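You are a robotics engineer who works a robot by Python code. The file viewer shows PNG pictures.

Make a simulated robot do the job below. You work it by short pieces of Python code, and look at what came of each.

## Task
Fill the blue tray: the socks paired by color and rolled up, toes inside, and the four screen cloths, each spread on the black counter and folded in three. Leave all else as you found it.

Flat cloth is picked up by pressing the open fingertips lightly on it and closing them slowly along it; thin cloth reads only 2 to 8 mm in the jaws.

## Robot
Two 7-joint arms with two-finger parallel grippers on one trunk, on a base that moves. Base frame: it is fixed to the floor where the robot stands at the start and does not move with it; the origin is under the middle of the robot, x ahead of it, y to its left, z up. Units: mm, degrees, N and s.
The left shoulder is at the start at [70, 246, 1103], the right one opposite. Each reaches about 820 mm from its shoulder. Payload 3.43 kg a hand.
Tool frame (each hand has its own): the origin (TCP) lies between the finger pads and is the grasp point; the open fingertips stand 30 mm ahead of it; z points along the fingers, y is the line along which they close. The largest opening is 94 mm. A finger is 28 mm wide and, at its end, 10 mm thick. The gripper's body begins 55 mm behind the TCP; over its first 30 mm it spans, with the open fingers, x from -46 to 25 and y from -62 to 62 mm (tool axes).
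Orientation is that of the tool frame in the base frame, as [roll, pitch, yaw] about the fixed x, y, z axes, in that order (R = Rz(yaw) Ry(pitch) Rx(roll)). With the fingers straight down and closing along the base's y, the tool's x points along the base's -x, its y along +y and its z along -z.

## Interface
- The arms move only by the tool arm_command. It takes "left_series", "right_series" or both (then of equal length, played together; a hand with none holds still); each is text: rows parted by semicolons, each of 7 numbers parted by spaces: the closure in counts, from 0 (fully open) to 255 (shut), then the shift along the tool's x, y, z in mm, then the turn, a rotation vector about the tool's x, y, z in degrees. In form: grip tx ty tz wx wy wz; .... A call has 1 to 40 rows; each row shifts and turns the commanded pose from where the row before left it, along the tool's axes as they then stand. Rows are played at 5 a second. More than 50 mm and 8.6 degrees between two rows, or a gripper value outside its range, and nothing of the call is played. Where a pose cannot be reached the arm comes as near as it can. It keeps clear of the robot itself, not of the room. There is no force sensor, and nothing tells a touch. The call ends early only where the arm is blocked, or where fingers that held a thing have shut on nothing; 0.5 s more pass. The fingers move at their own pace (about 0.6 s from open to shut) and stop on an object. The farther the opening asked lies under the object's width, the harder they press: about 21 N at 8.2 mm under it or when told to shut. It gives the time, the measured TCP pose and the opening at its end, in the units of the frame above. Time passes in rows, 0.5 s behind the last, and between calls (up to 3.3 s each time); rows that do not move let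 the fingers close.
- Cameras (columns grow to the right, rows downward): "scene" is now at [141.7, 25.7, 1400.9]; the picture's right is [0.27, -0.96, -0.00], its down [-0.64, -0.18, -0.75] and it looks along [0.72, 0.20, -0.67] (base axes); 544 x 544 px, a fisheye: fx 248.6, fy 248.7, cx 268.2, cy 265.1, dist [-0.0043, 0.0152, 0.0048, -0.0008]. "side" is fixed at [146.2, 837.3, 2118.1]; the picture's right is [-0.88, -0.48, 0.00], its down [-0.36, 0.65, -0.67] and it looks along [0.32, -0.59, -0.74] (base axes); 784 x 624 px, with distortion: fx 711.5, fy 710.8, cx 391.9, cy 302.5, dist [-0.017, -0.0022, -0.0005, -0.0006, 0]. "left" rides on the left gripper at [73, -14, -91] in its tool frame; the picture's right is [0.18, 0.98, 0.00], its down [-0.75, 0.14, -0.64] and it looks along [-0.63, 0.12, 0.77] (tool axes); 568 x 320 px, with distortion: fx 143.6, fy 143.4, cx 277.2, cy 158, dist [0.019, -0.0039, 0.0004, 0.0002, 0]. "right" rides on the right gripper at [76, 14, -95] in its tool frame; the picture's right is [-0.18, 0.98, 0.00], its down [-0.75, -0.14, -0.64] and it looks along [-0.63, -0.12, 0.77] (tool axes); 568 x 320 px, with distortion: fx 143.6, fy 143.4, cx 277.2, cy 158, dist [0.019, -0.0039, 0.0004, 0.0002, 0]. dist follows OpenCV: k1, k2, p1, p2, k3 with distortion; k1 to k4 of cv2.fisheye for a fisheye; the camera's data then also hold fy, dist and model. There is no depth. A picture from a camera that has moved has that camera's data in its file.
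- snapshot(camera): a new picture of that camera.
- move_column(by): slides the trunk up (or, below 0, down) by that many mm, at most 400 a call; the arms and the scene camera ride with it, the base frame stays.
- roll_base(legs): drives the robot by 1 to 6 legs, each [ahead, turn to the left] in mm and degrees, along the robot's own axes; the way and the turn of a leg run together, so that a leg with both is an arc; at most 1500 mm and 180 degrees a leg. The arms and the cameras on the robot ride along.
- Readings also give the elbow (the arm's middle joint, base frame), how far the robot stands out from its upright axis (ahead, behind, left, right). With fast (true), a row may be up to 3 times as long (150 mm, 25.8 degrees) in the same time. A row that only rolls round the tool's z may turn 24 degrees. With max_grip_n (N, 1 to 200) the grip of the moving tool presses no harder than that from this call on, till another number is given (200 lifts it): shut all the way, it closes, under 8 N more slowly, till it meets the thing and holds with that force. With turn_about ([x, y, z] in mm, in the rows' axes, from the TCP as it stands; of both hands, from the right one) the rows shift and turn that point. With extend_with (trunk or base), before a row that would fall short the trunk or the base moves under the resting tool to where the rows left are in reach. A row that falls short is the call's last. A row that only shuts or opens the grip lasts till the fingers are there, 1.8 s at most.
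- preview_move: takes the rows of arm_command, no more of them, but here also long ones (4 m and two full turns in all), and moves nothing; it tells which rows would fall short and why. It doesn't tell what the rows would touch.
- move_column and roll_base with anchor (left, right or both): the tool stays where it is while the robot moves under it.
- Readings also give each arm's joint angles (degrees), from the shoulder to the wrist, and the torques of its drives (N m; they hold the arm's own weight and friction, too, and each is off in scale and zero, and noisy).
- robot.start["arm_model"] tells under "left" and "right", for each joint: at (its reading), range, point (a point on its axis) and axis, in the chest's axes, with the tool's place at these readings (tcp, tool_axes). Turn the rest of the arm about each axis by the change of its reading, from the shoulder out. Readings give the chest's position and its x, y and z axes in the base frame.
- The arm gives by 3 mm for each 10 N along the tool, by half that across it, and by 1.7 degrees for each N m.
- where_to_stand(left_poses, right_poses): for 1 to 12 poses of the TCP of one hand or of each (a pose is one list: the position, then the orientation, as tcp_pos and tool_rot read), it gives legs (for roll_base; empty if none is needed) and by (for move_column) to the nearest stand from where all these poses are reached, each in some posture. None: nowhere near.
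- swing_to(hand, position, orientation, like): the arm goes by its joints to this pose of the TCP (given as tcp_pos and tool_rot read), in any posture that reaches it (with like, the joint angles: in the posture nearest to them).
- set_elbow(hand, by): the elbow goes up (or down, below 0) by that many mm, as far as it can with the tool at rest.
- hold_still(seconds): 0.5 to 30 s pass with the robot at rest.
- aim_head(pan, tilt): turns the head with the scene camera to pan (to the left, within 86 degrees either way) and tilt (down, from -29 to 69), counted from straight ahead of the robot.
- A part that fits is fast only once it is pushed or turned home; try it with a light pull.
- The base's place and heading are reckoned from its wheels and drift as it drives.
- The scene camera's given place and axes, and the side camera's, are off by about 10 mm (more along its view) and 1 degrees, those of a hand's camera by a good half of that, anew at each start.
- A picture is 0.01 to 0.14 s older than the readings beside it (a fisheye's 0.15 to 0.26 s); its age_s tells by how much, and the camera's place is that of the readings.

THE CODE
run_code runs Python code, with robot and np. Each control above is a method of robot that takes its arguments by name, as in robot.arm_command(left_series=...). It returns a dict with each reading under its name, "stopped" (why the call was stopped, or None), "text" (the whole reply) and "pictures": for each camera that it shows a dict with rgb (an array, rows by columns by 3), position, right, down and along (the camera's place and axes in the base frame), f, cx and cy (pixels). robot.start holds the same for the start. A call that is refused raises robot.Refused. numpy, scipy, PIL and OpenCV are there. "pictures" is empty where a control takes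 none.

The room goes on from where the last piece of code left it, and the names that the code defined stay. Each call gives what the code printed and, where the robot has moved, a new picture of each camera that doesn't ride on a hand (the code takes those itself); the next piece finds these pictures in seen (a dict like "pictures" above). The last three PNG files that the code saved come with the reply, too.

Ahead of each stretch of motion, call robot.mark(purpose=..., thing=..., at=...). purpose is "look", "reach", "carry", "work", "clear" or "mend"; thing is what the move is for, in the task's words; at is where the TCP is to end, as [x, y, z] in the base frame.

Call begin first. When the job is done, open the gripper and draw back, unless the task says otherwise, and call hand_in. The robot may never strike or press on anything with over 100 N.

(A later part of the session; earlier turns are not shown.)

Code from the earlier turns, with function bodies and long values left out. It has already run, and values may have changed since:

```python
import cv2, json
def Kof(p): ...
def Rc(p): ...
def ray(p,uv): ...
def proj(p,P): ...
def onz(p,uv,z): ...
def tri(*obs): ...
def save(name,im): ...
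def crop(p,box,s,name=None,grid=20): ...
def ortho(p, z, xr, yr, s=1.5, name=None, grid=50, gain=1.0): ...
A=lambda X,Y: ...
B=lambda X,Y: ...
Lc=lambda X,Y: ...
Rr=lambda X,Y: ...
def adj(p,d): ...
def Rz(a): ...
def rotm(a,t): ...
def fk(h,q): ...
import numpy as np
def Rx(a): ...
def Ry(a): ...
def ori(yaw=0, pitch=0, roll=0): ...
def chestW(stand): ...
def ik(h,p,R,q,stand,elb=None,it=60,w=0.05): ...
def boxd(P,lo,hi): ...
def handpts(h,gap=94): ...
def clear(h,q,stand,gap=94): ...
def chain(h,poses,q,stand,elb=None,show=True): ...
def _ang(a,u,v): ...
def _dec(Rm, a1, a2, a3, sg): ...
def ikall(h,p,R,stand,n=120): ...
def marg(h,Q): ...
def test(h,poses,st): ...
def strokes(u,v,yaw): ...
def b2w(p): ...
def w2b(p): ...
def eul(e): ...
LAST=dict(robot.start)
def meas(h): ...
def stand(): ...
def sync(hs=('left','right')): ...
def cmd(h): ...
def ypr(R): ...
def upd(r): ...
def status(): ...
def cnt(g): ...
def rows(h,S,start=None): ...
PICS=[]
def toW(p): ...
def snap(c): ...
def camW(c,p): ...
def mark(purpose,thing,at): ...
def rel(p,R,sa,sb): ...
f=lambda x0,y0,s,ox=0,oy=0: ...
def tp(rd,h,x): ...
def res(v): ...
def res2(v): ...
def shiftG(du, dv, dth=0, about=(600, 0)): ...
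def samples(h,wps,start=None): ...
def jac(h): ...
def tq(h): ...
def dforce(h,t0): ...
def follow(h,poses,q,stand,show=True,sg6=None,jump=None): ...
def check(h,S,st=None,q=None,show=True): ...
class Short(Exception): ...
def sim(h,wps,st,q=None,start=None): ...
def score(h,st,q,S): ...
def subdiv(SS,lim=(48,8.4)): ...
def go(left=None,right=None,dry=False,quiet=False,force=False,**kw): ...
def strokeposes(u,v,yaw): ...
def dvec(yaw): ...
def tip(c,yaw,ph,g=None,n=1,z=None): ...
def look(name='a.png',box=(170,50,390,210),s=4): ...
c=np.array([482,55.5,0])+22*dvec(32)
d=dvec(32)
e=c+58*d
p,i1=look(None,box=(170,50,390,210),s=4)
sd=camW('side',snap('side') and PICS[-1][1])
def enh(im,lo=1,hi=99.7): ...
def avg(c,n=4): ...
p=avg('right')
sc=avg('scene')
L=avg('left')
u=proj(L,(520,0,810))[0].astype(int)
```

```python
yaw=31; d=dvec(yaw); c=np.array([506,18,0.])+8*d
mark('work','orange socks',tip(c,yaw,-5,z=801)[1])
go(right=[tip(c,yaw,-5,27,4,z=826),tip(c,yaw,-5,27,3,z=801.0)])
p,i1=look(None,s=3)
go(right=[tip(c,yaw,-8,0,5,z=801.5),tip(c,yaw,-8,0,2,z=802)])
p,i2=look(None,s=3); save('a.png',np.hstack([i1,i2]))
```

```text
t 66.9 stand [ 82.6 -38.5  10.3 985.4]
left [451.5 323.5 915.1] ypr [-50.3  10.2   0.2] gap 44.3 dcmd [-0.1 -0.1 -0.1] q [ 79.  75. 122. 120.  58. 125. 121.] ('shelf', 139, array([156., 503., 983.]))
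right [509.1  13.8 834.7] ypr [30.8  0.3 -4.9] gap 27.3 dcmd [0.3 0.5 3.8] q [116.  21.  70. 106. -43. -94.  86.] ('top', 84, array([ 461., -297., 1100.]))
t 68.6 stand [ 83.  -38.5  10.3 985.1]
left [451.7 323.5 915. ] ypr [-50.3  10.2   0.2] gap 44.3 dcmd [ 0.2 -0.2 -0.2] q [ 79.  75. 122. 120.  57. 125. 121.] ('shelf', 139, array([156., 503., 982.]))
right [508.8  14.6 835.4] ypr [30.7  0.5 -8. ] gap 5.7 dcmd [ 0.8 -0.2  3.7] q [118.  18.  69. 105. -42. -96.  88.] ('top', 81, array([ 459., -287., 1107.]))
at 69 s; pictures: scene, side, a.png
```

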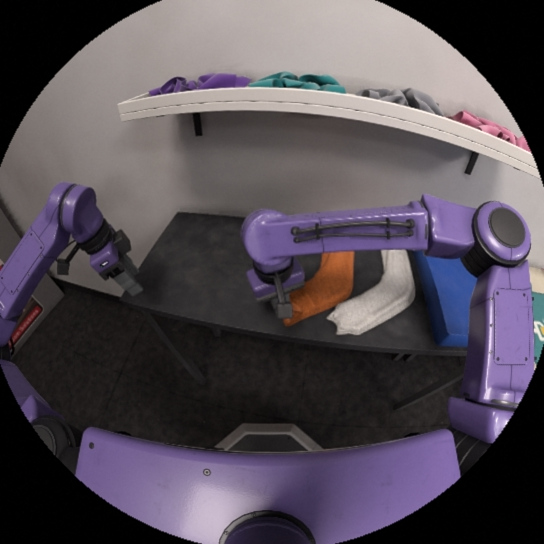

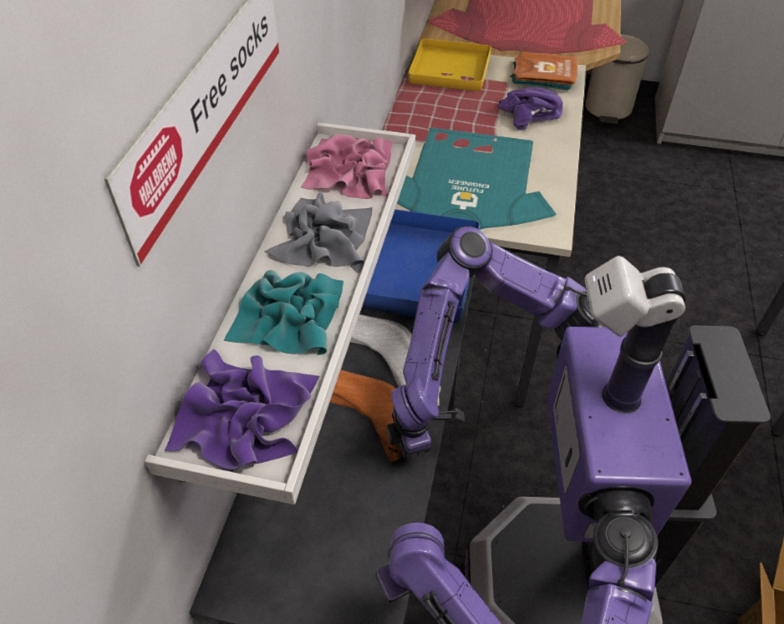

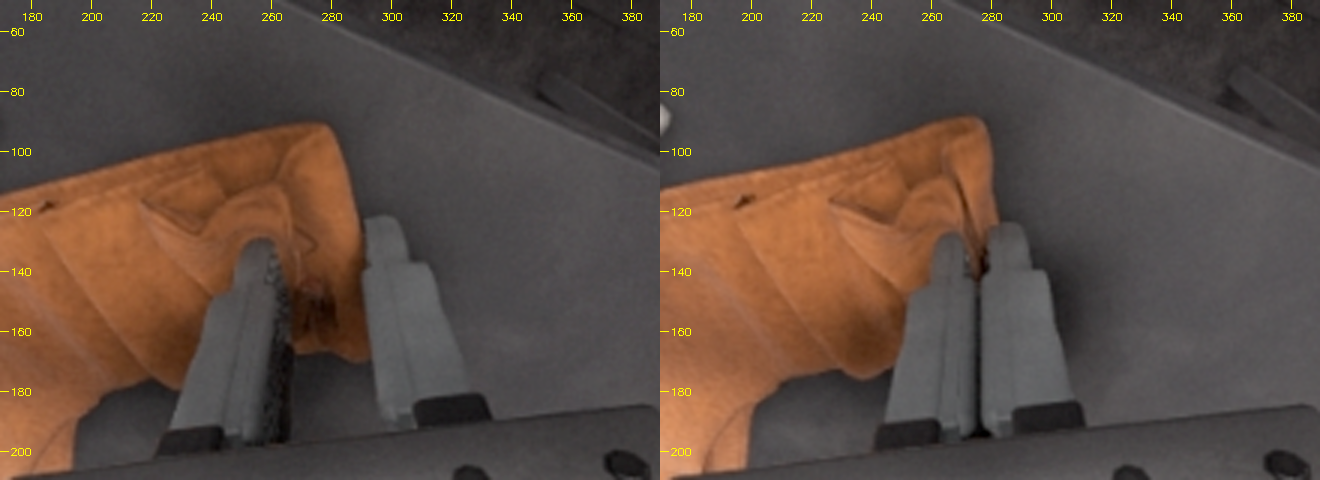

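```python
e=c+50*d
go(right=[tip(c+3*d,yaw,5,0,3,z=826),tip(c+25*d,yaw,32,0,4,z=838),tip(e,yaw,55,0,4,z=827)])
p,i1=look(None,box=(190,50,350,190),s=5); sc=snap('scene')
save('a.png',np.hstack([enh(i1),enh(crop(sc,(255,265,335,335),10))]))
```

```text
t 73.0 stand [ 83.6 -38.1  10.3 983.5]
left [452.3 323.9 914.7] ypr [-50.3  10.2   0.1] gap 44.3 dcmd [ 0.7  0.3 -0.5] q [ 80.  75. 122. 120.  57. 125. 121.] ('shelf', 139, array([157., 504., 981.]))
right [549.9 -52.3 844.3] ypr [31.1  0.2 55.2] gap 4.6 dcmd [1.4 0.5 0.1] q [ 87.  55.  89. 101. -17. -79.  35.] ('top', 25, array([ 423., -450.,  973.]))
at 74 s; pictures: scene, side, a.png
```

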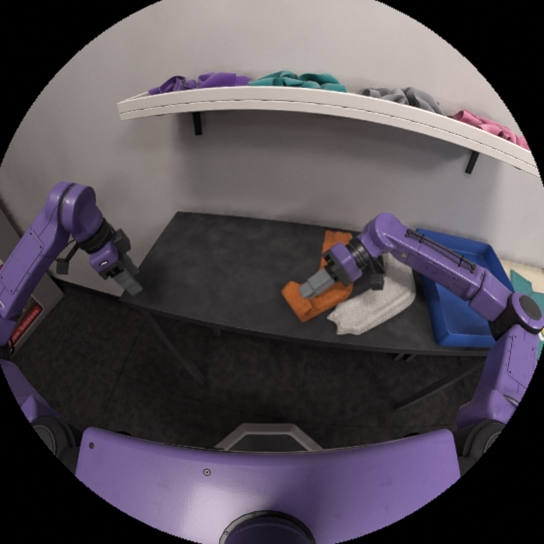

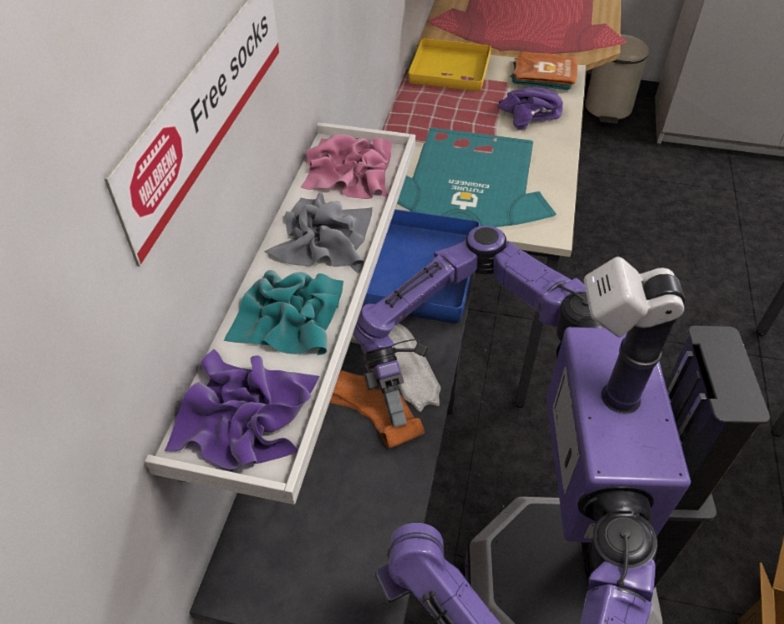

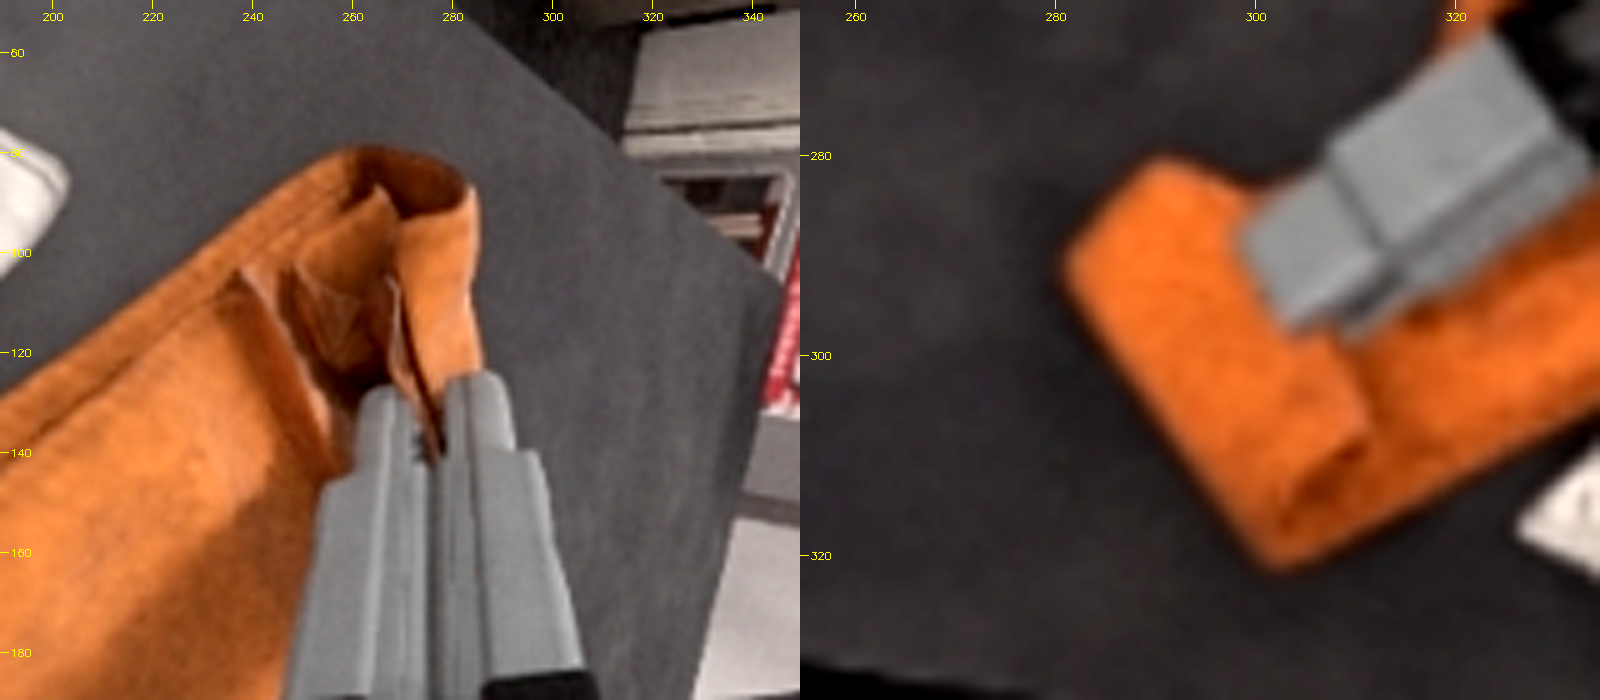

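```python
e=c+62*d
go(right=[tip(e,yaw,55,0,2,z=829),tip(e+3*d,yaw,55,0,1,z=834),tip(e+10*d,yaw,53,20,2,z=841),tip(e+24*d,yaw,45,26,2,z=856),tip(e+10*d,yaw,18,45,4,z=862),tip(e-10*d,yaw,-5,56,3,z=850)])
def view(ctr,zz=810,half=75):
    p=avg('right',3); 
    a=enh(crop(p,(200,55,340,185),6)); b=enh(ortho(p,zz,(ctr[0]-half,ctr[0]+half),(ctr[1]-half,ctr[1]+half),390/half,grid=20))
    save('a.png',np.hstack([a,cv2.resize(b,(780,780))])); return p
p=view((540,-20))
```

```text
t 76.9 stand [ 83.7 -38.5  10.3 983.6]
left [452.5 323.5 914.8] ypr [-50.3  10.1   0.2] gap 44.3 dcmd [ 0.9 -0.1 -0.4] q [ 80.  75. 122. 120.  57. 125. 121.] ('shelf', 138, array([158., 503., 981.]))
right [536.8 -31.4 879.9] ypr [30.9 -0.1 -4.9] gap 56.4 dcmd [ 1.3 -0.2  0. ] q [ 117.   30.   75.  106.  -37. -105.   84.] ('shelf', 80, array([ 453., -343., 1099.]))
at 77 s; pictures: scene, side, a.png
```

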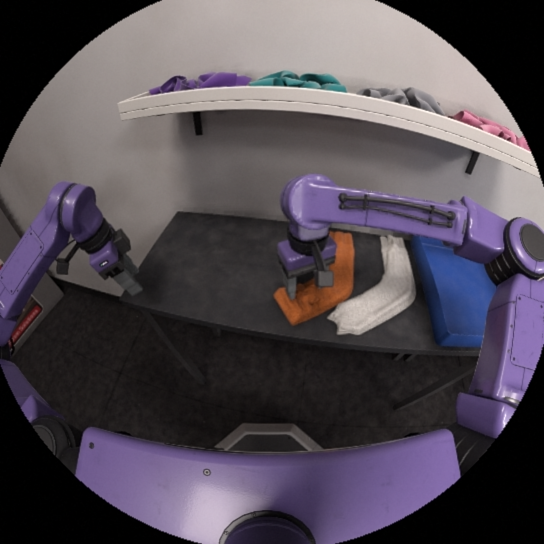

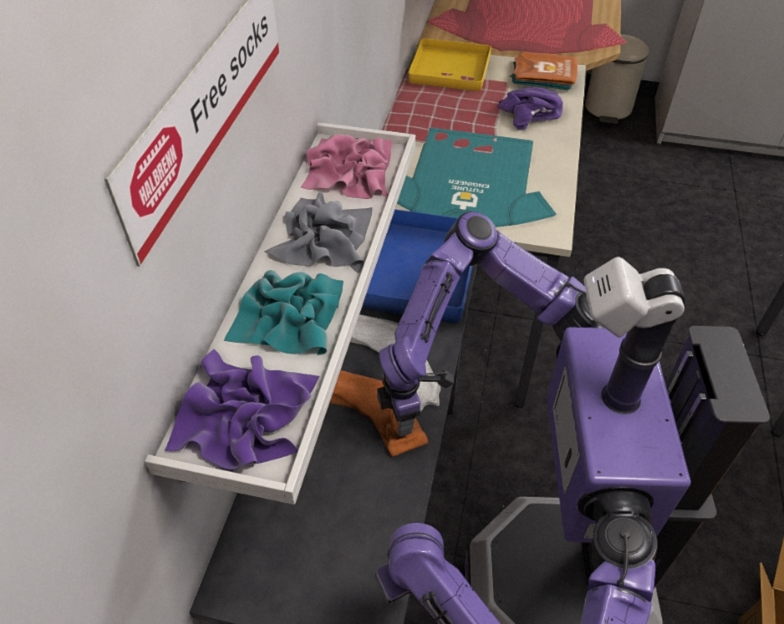

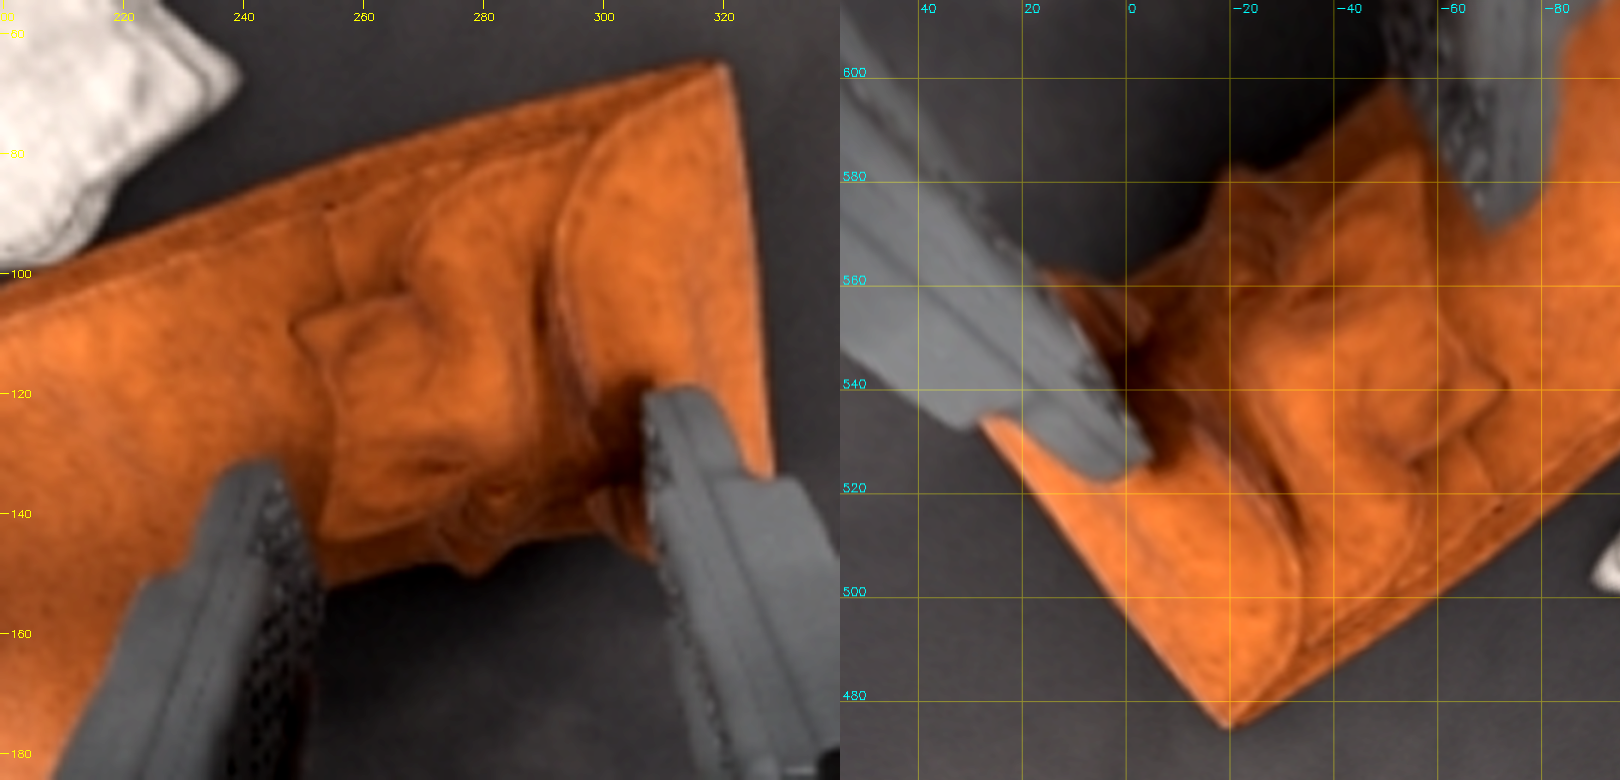

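```python
yaw=26; d=dvec(yaw); c=np.array([516,-3,0.])+17.5*d
mark('work','orange socks',tip(c,yaw,-8,z=804)[1])
go(right=[tip(c,yaw,-8,46,2,z=842),tip(c,yaw,-8,46,4,z=803.5)],quiet=True)
p,i1=look(None,s=3)
go(right=[tip(c+1*d,yaw,-10,0,7,z=804),tip(c+1*d,yaw,-10,0,1,z=804.4)])
p,i2=look(None,s=3); save('a.png',np.hstack([enh(i1),enh(i2)]))
```

```text
t 80.3 stand [ 83.2 -38.2  10.3 984. ]
left [451.9 323.8 914.8] ypr [-50.3  10.2   0.2] gap 44.3 dcmd [ 0.4  0.2 -0.4] q [ 79.  75. 122. 120.  57. 125. 121.] ('shelf', 139, array([157., 504., 981.]))
right [521.8 -14.  835.2] ypr [26.   0.1 -9.7] gap 8.4 dcmd [-0.   0.9  1.3] q [ 116.   23.   70.  106.  -43. -101.   93.] ('top', 79, array([ 461., -309., 1097.]))
at 80 s; pictures: scene, side, a.png
```

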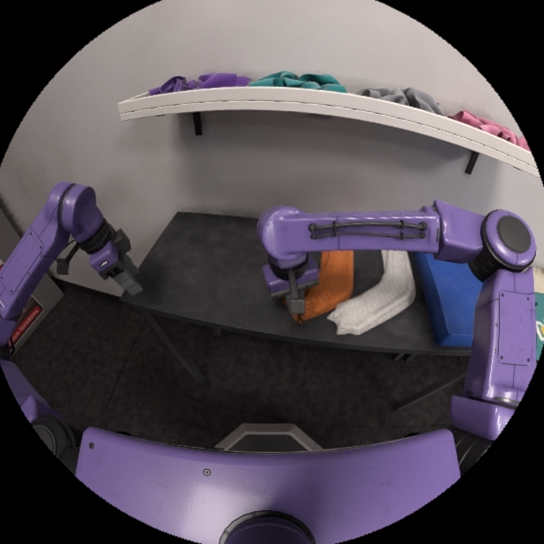

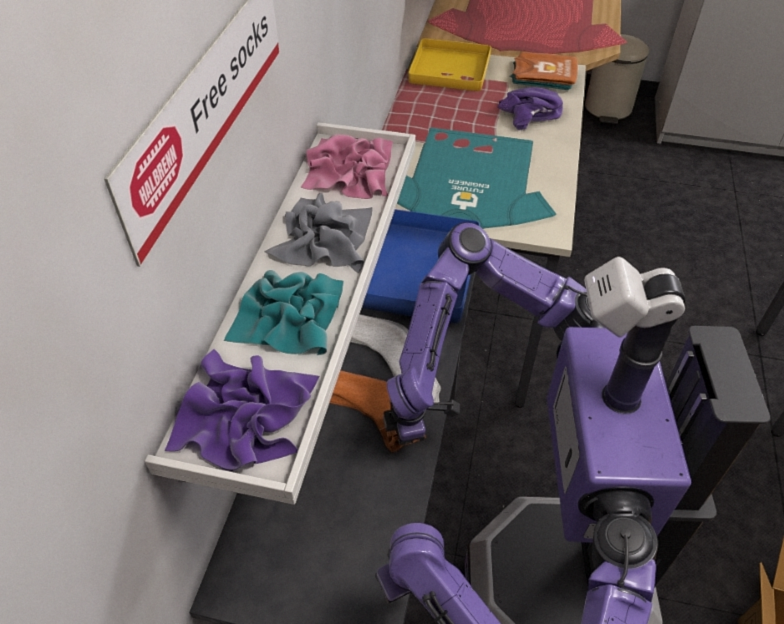

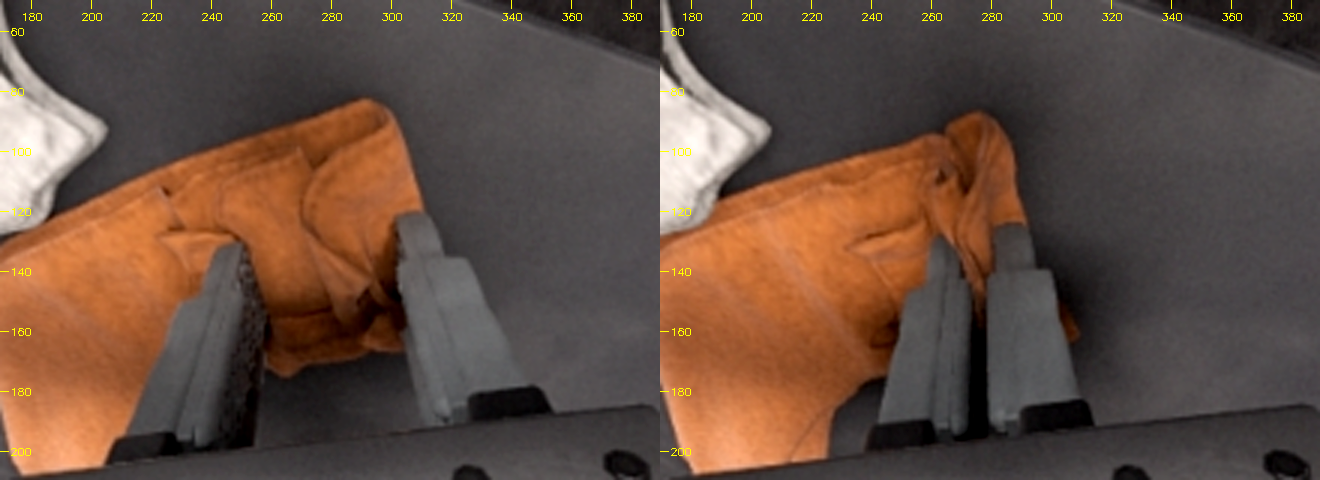

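```python
e=c+36*d
go(right=[tip(c+2*d,yaw,5,0,3,z=818),tip(c+18*d,yaw,33,0,4,z=827),tip(e,yaw,60,0,4,z=823)])
p,i1=look(None,box=(190,50,350,190),s=5); sc=snap('scene')
save('a.png',np.hstack([enh(i1),enh(crop(sc,(255,265,335,335),10))]))
```

```text
t 83.0 stand [ 83.7 -38.4  10.3 983.4]
left [452.4 323.6 914.8] ypr [-50.3  10.2   0.1] gap 44.3 dcmd [ 0.8 -0.  -0.4] q [ 80.  75. 122. 120.  57. 125. 121.] ('shelf', 139, array([157., 503., 981.]))
right [552.  -74.6 837.6] ypr [26.2  0.2 60. ] gap 7.6 dcmd [ 1.1 -0.2 -0.4] q [ 82.  61.  91. 104. -15. -76.  31.] ('top', 12, array([ 402., -473.,  962.]))
at 83 s; pictures: scene, side, a.png
```

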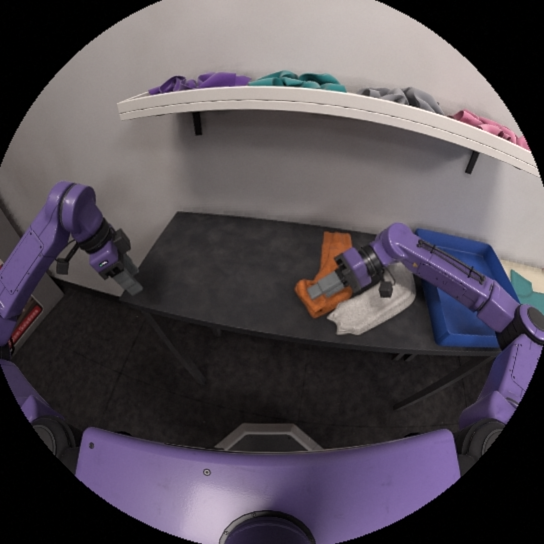

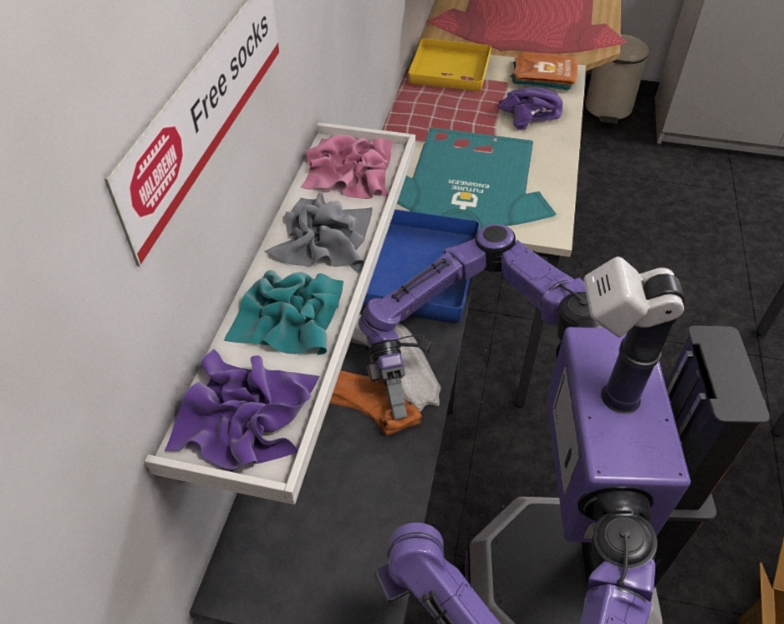

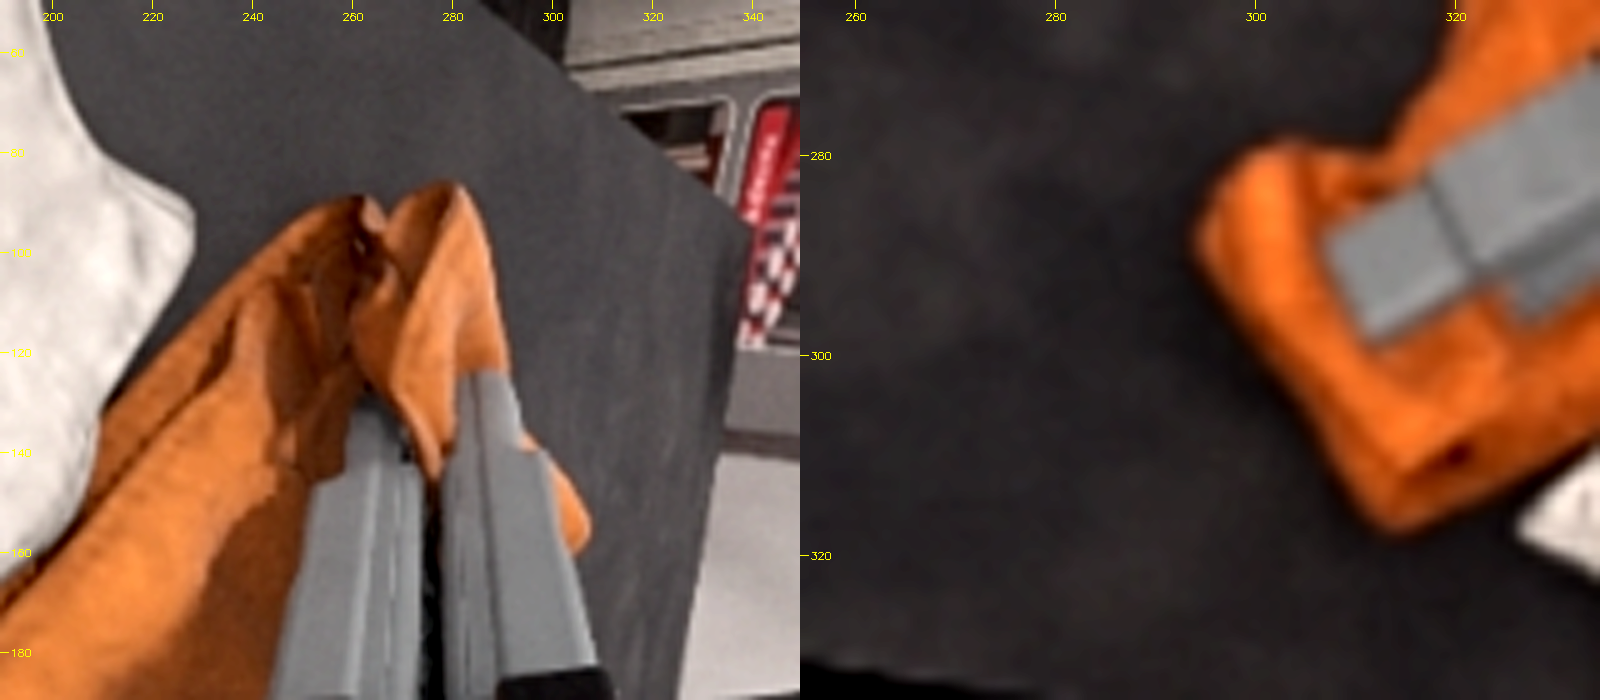

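```python
go(right=[tip(e+2*d,yaw,60,0,1,z=826),tip(e+8*d,yaw,60,20,2,z=830),tip(e+34*d,yaw,56,22,3,z=841),tip(e+25*d,yaw,28,45,4,z=860),tip(e-3*d,yaw,-5,60,4,z=855)])
p=view((550,-45))
```

```text
t 86.4 stand [ 83.7 -38.5  10.3 984.1]
left [452.5 323.4 914.8] ypr [-50.3  10.1   0.2] gap 44.3 dcmd [ 0.9 -0.2 -0.4] q [ 79.  75. 122. 120.  57. 125. 121.] ('shelf', 138, array([158., 503., 982.]))
right [538.  -46.6 884.2] ypr [25.8  0.  -5. ] gap 59.7 dcmd [ 1.  -0.5 -0.7] q [ 117.   33.   76.  107.  -37. -108.   90.] ('shelf', 75, array([ 451., -357., 1094.]))
at 86 s; pictures: scene, side, a.png
```

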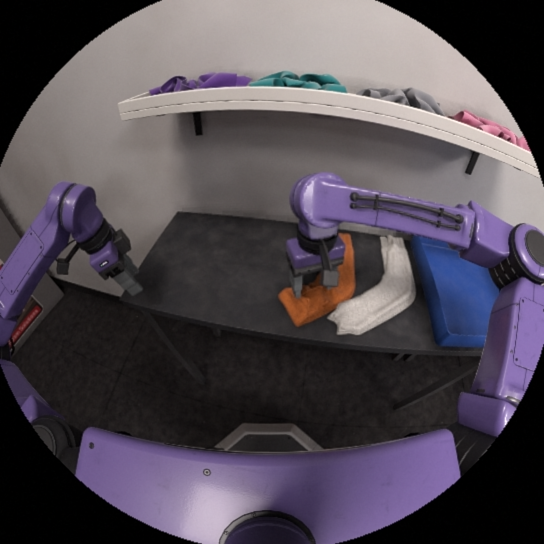

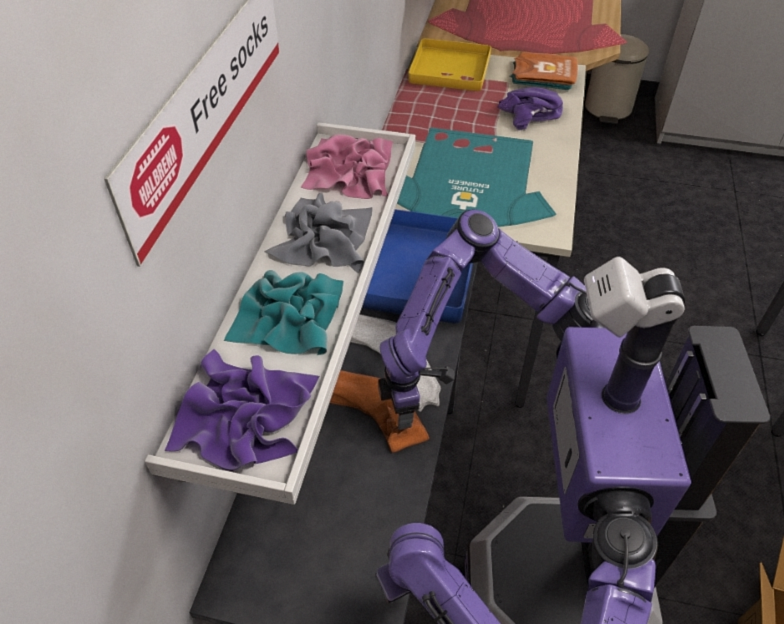

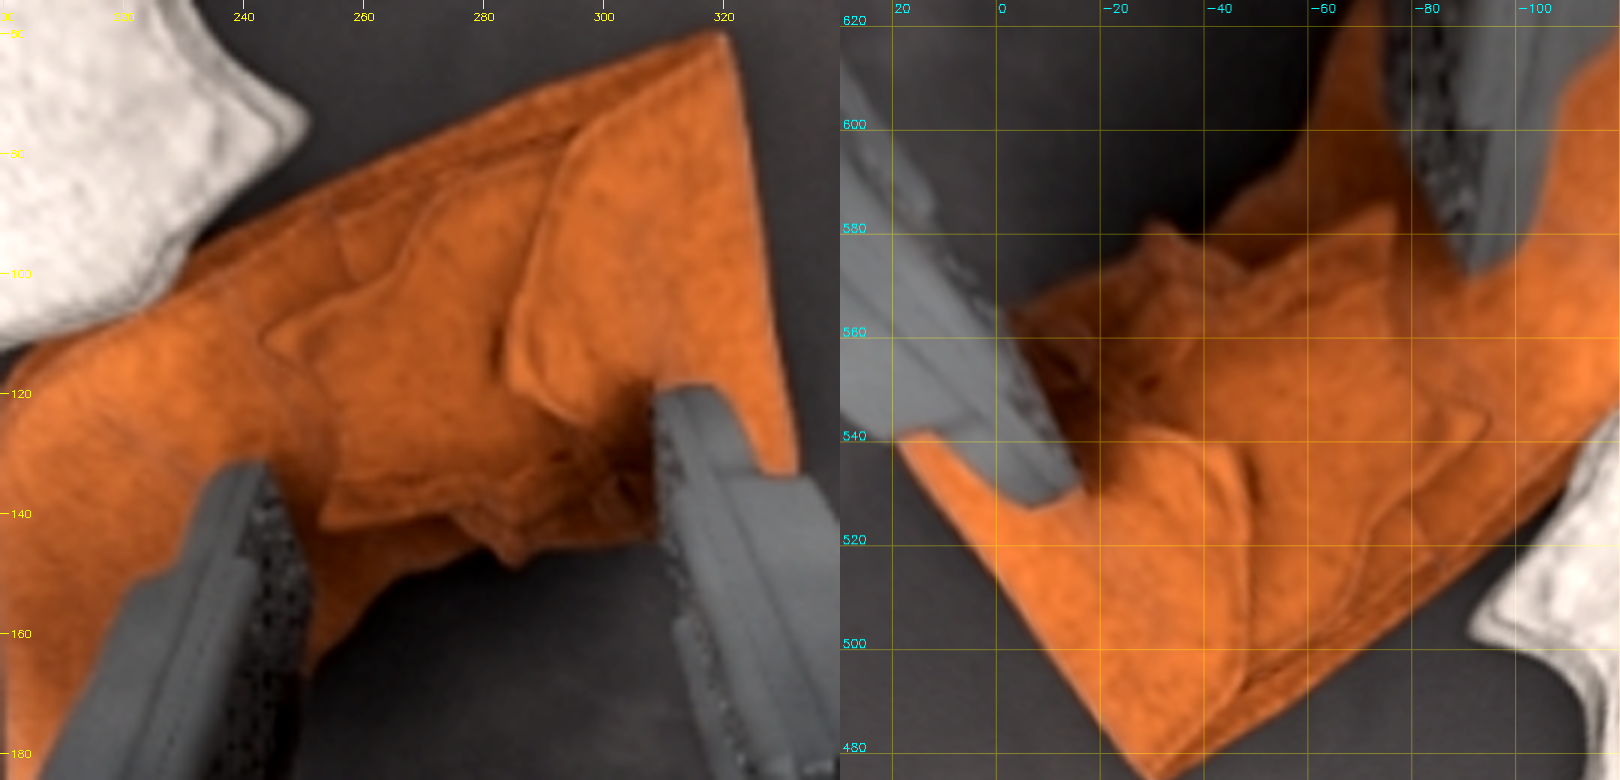

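```python
def orth3(ctr,zz=808,half=110,s=2.6,which=('right','scene','side'),n=2):
    ims=[]; P={}
    for c_ in which:
        P[c_]=avg(c_,n); ims.append(enh(ortho(P[c_],zz,(ctr[0]-half,ctr[0]+half),(ctr[1]-half,ctr[1]+half),s,grid=20)))
    save('a.png',np.hstack(ims)); return P
P=orth3((570,-60))
```

```text
at 86 s; pictures: a.png
```

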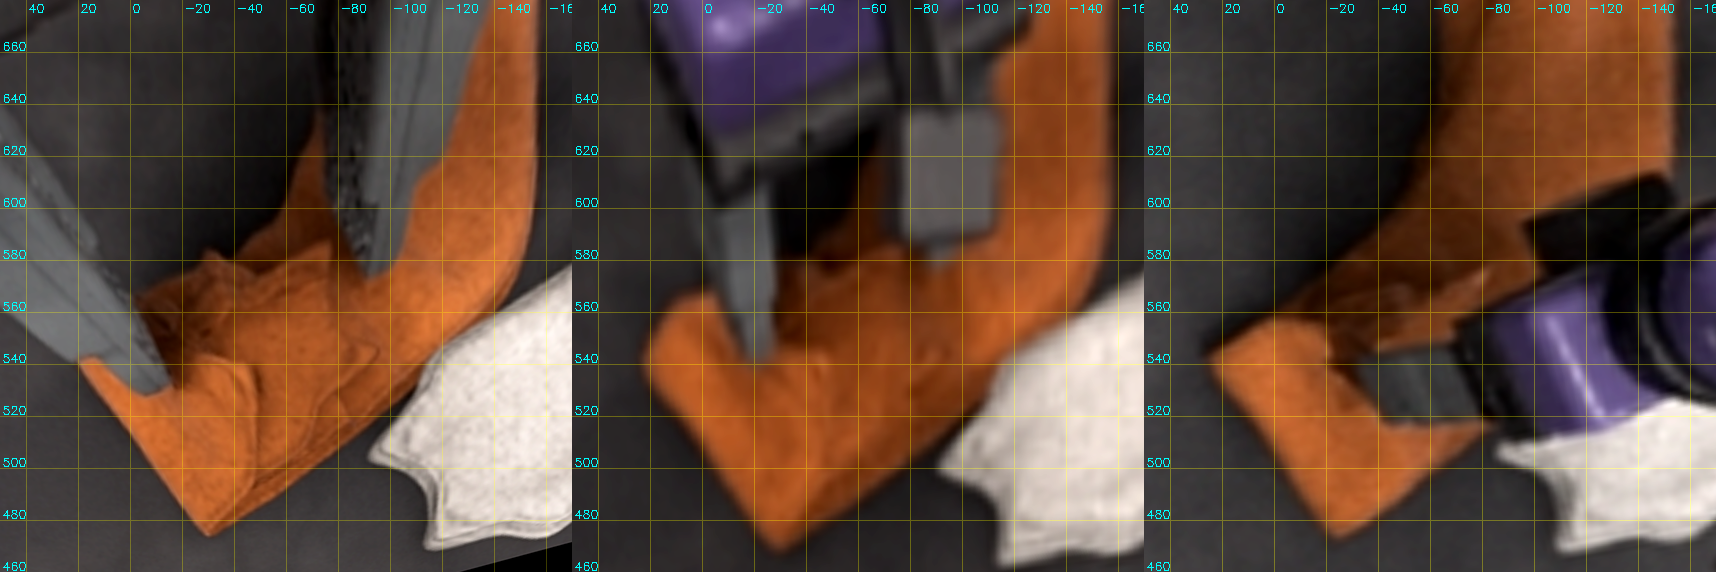

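```python
yaw=36; d=dvec(yaw); o=np.array([508,-2.5,0.]); c=o+8*d
mark('work','orange socks',tip(o+72*d,yaw,40,z=820)[1])
go(right=[tip(c,yaw,-8,22,3,z=838),tip(c,yaw,-8,22,3,z=802.3)],quiet=True)
p,i1=look(None,box=(200,60,350,190),s=4)
go(right=[tip(c,yaw,-12,0,4,z=802.6),tip(c,yaw,-12,0,2,z=803)])
p,i2=look(None,box=(200,60,350,190),s=4)
if LAST['right_finger_gap']>3:
    go(right=[tip(o+15*d,yaw,0,0,3,z=827),tip(o+42*d,yaw,22,0,3,z=838),tip(o+74*d,yaw,42,0,4,z=822)])
p,i3=look(None,box=(200,60,350,190),s=4); save('a.png',np.hstack([enh(i1),enh(i2),enh(i3)]))
```

```text
t 89.8 stand [ 83.4 -38.4  10.3 984.7]
left [452.1 323.6 914.9] ypr [-50.3  10.2   0.2] gap 44.3 dcmd [ 0.5 -0.  -0.3] q [ 79.  75. 122. 120.  57. 125. 121.] ('shelf', 139, array([157., 503., 982.]))
right [509.4  -3.6 833. ] ypr [ 35.9   0.1 -11.9] gap 6.2 dcmd [0.4 0.4 0.7] q [ 112.   22.   75.  108.  -46. -106.   90.] ('top', 74, array([ 469., -302., 1081.]))
t 92.3 stand [ 83.8 -38.4  10.3 985.3]
left [452.4 323.6 914.7] ypr [-50.3  10.1   0.1] gap 44.3 dcmd [ 0.8 -0.  -0.5] q [ 79.  75. 122. 120.  58. 125. 121.] ('shelf', 138, array([157., 503., 983.]))
right [564.  -78.9 844.3] ypr [36.1  0.1 41.9] gap 5.7 dcmd [ 0.7 -0.3  0. ] q [ 87.  53.  94.  99. -24. -93.  44.] ('top', 44, array([ 428., -444.,  978.]))
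at 92 s; pictures: scene, side, a.png
```

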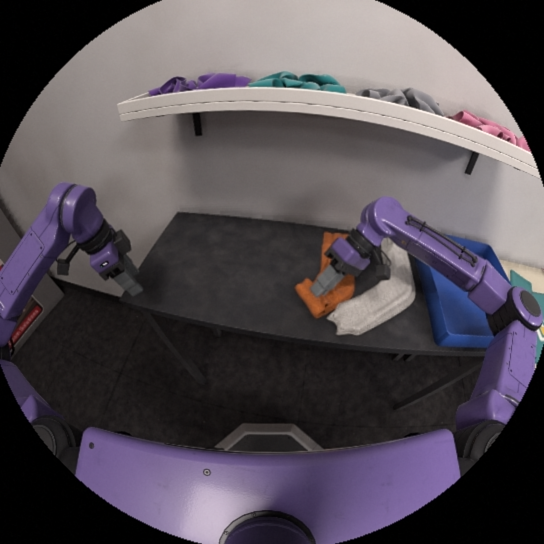

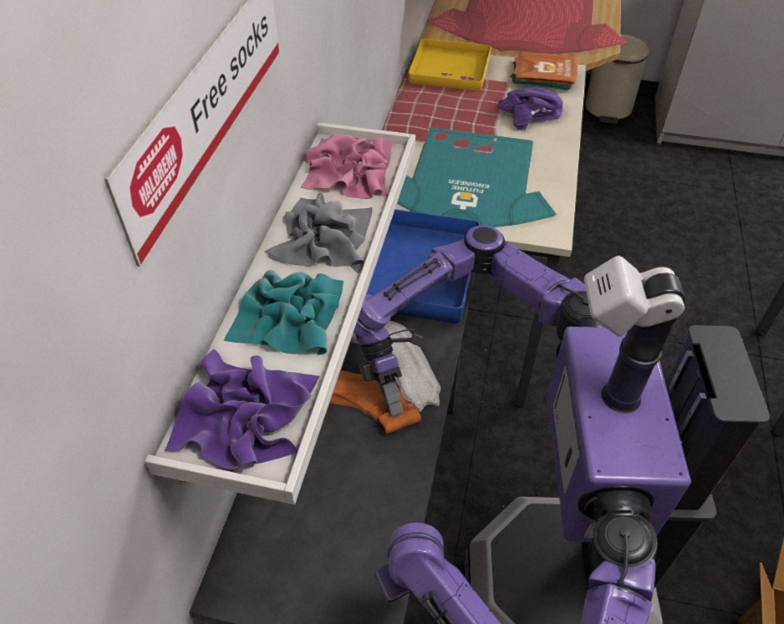

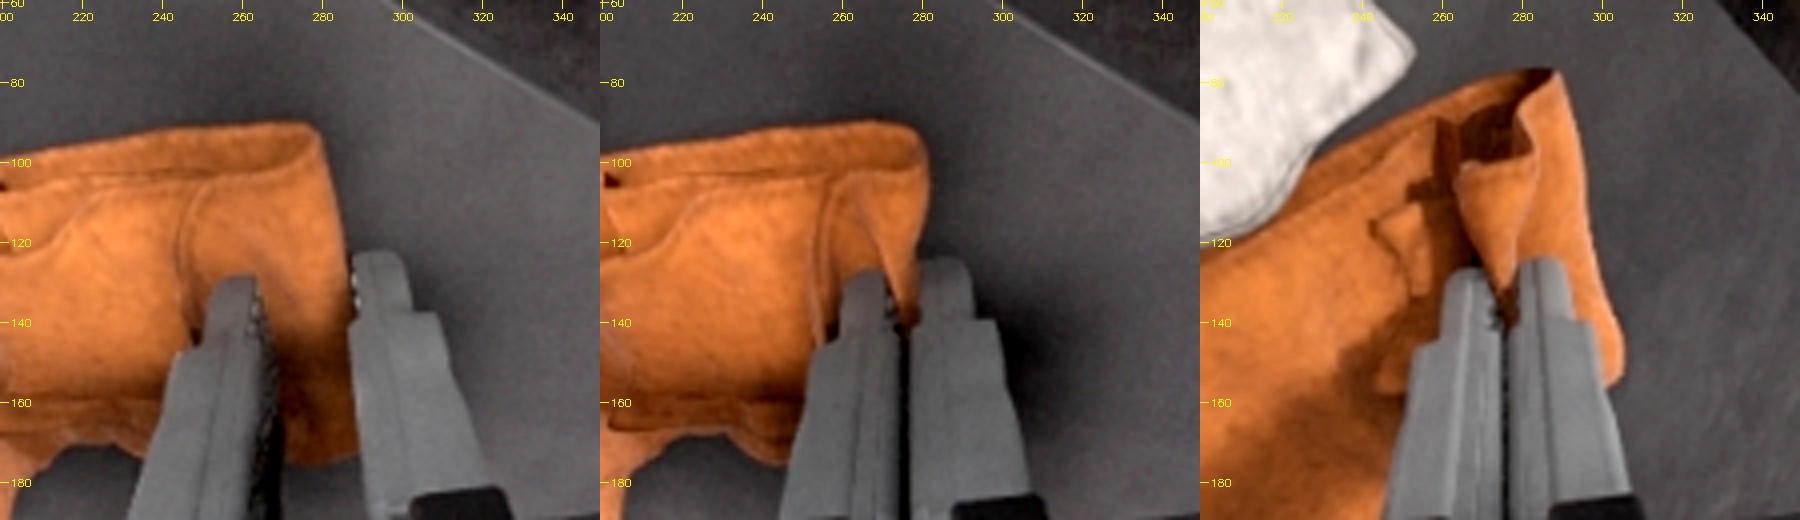

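```python
go(right=[tip(o+86*d,yaw,40,0,2,z=821),tip(o+88*d,yaw,40,0,1,z=823),tip(o+92*d,yaw,40,18,2,z=829),tip(o+98*d,yaw,34,22,2,z=848),tip(o+62*d,yaw,0,26,5,z=858)])
P=orth3((570,-70),half=90,s=3.2)
```

```text
t 95.2 stand [ 83.9 -38.4  10.3 985.4]
left [452.6 323.6 914.6] ypr [-50.3  10.1   0.2] gap 44.3 dcmd [ 1.   0.  -0.6] q [ 79.  75. 122. 120.  57. 125. 121.] ('shelf', 138, array([157., 503., 983.]))
right [545.6 -52.8 887.8] ypr [35.8 -0.1  0. ] gap 25.4 dcmd [ 1.1 -0.2 -0.2] q [ 111.   37.   82.  107.  -38. -109.   78.] ('shelf', 64, array([ 453., -375., 1070.]))
at 95 s; pictures: scene, side, a.png
```

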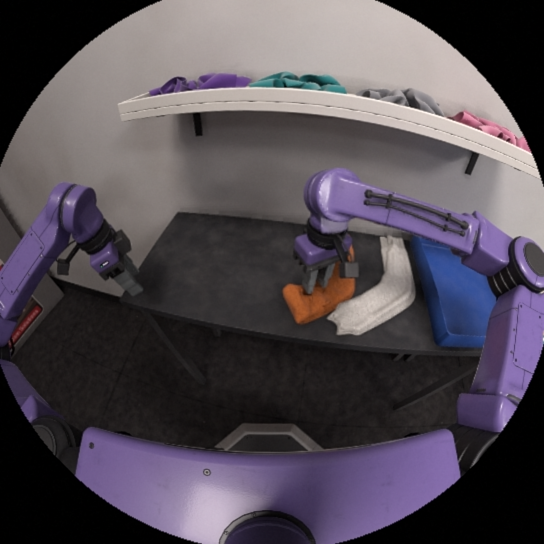

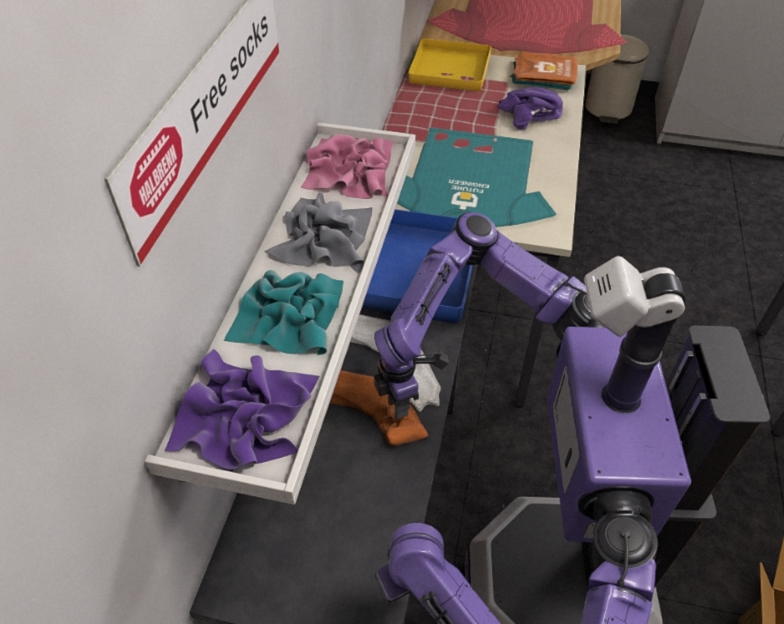

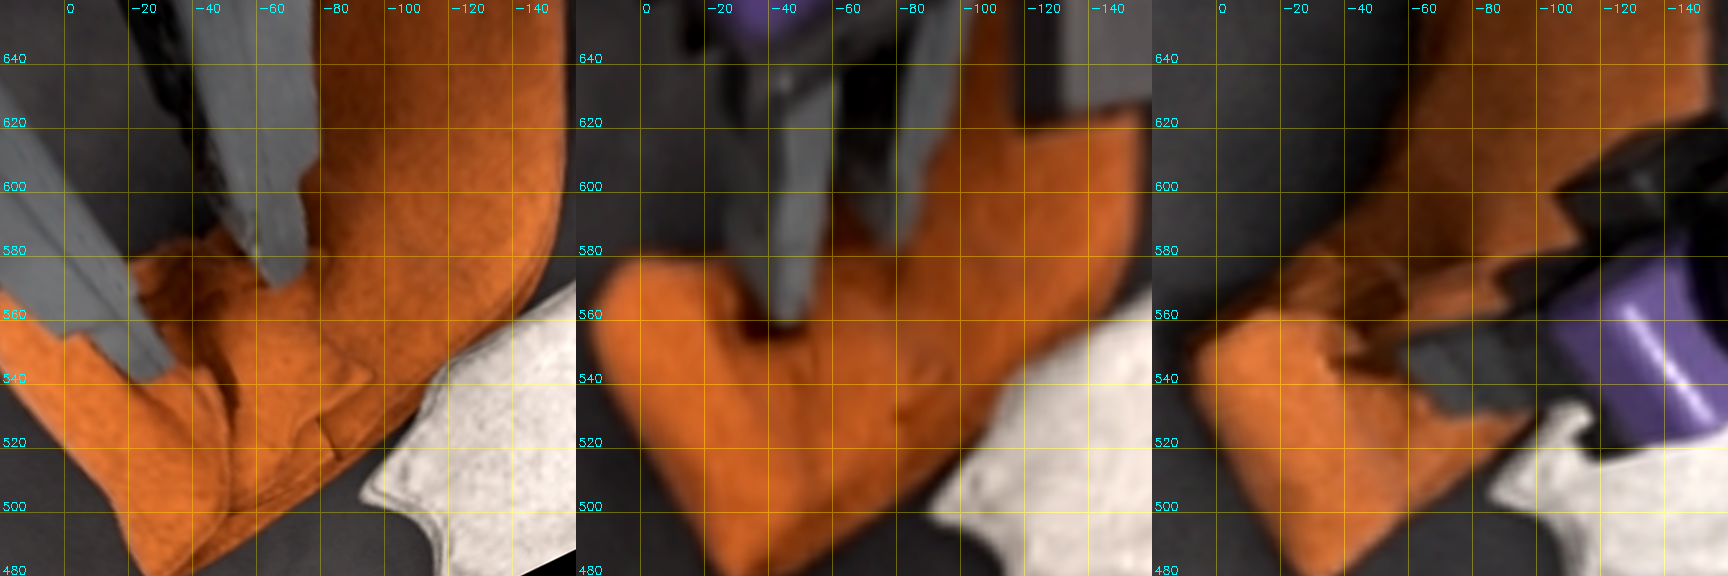

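```python
p=P['right']; L=avg('left',3); u=proj(L,(520,-15,812))[0].astype(int); print(u)
save('a.png',np.hstack([enh(crop(p,(230,55,350,165),7)),enh(crop(P['side'],(370,395,447,472),10))]))
save('b.png',np.hstack([enh(crop(P['scene'],(270,270,340,335),9)),enh(crop(L,(u[0]-40,u[1]-32,u[0]+40,u[1]+33),9))]))
```

```text
[199 187]
at 95 s; pictures: a.png, b.png
```

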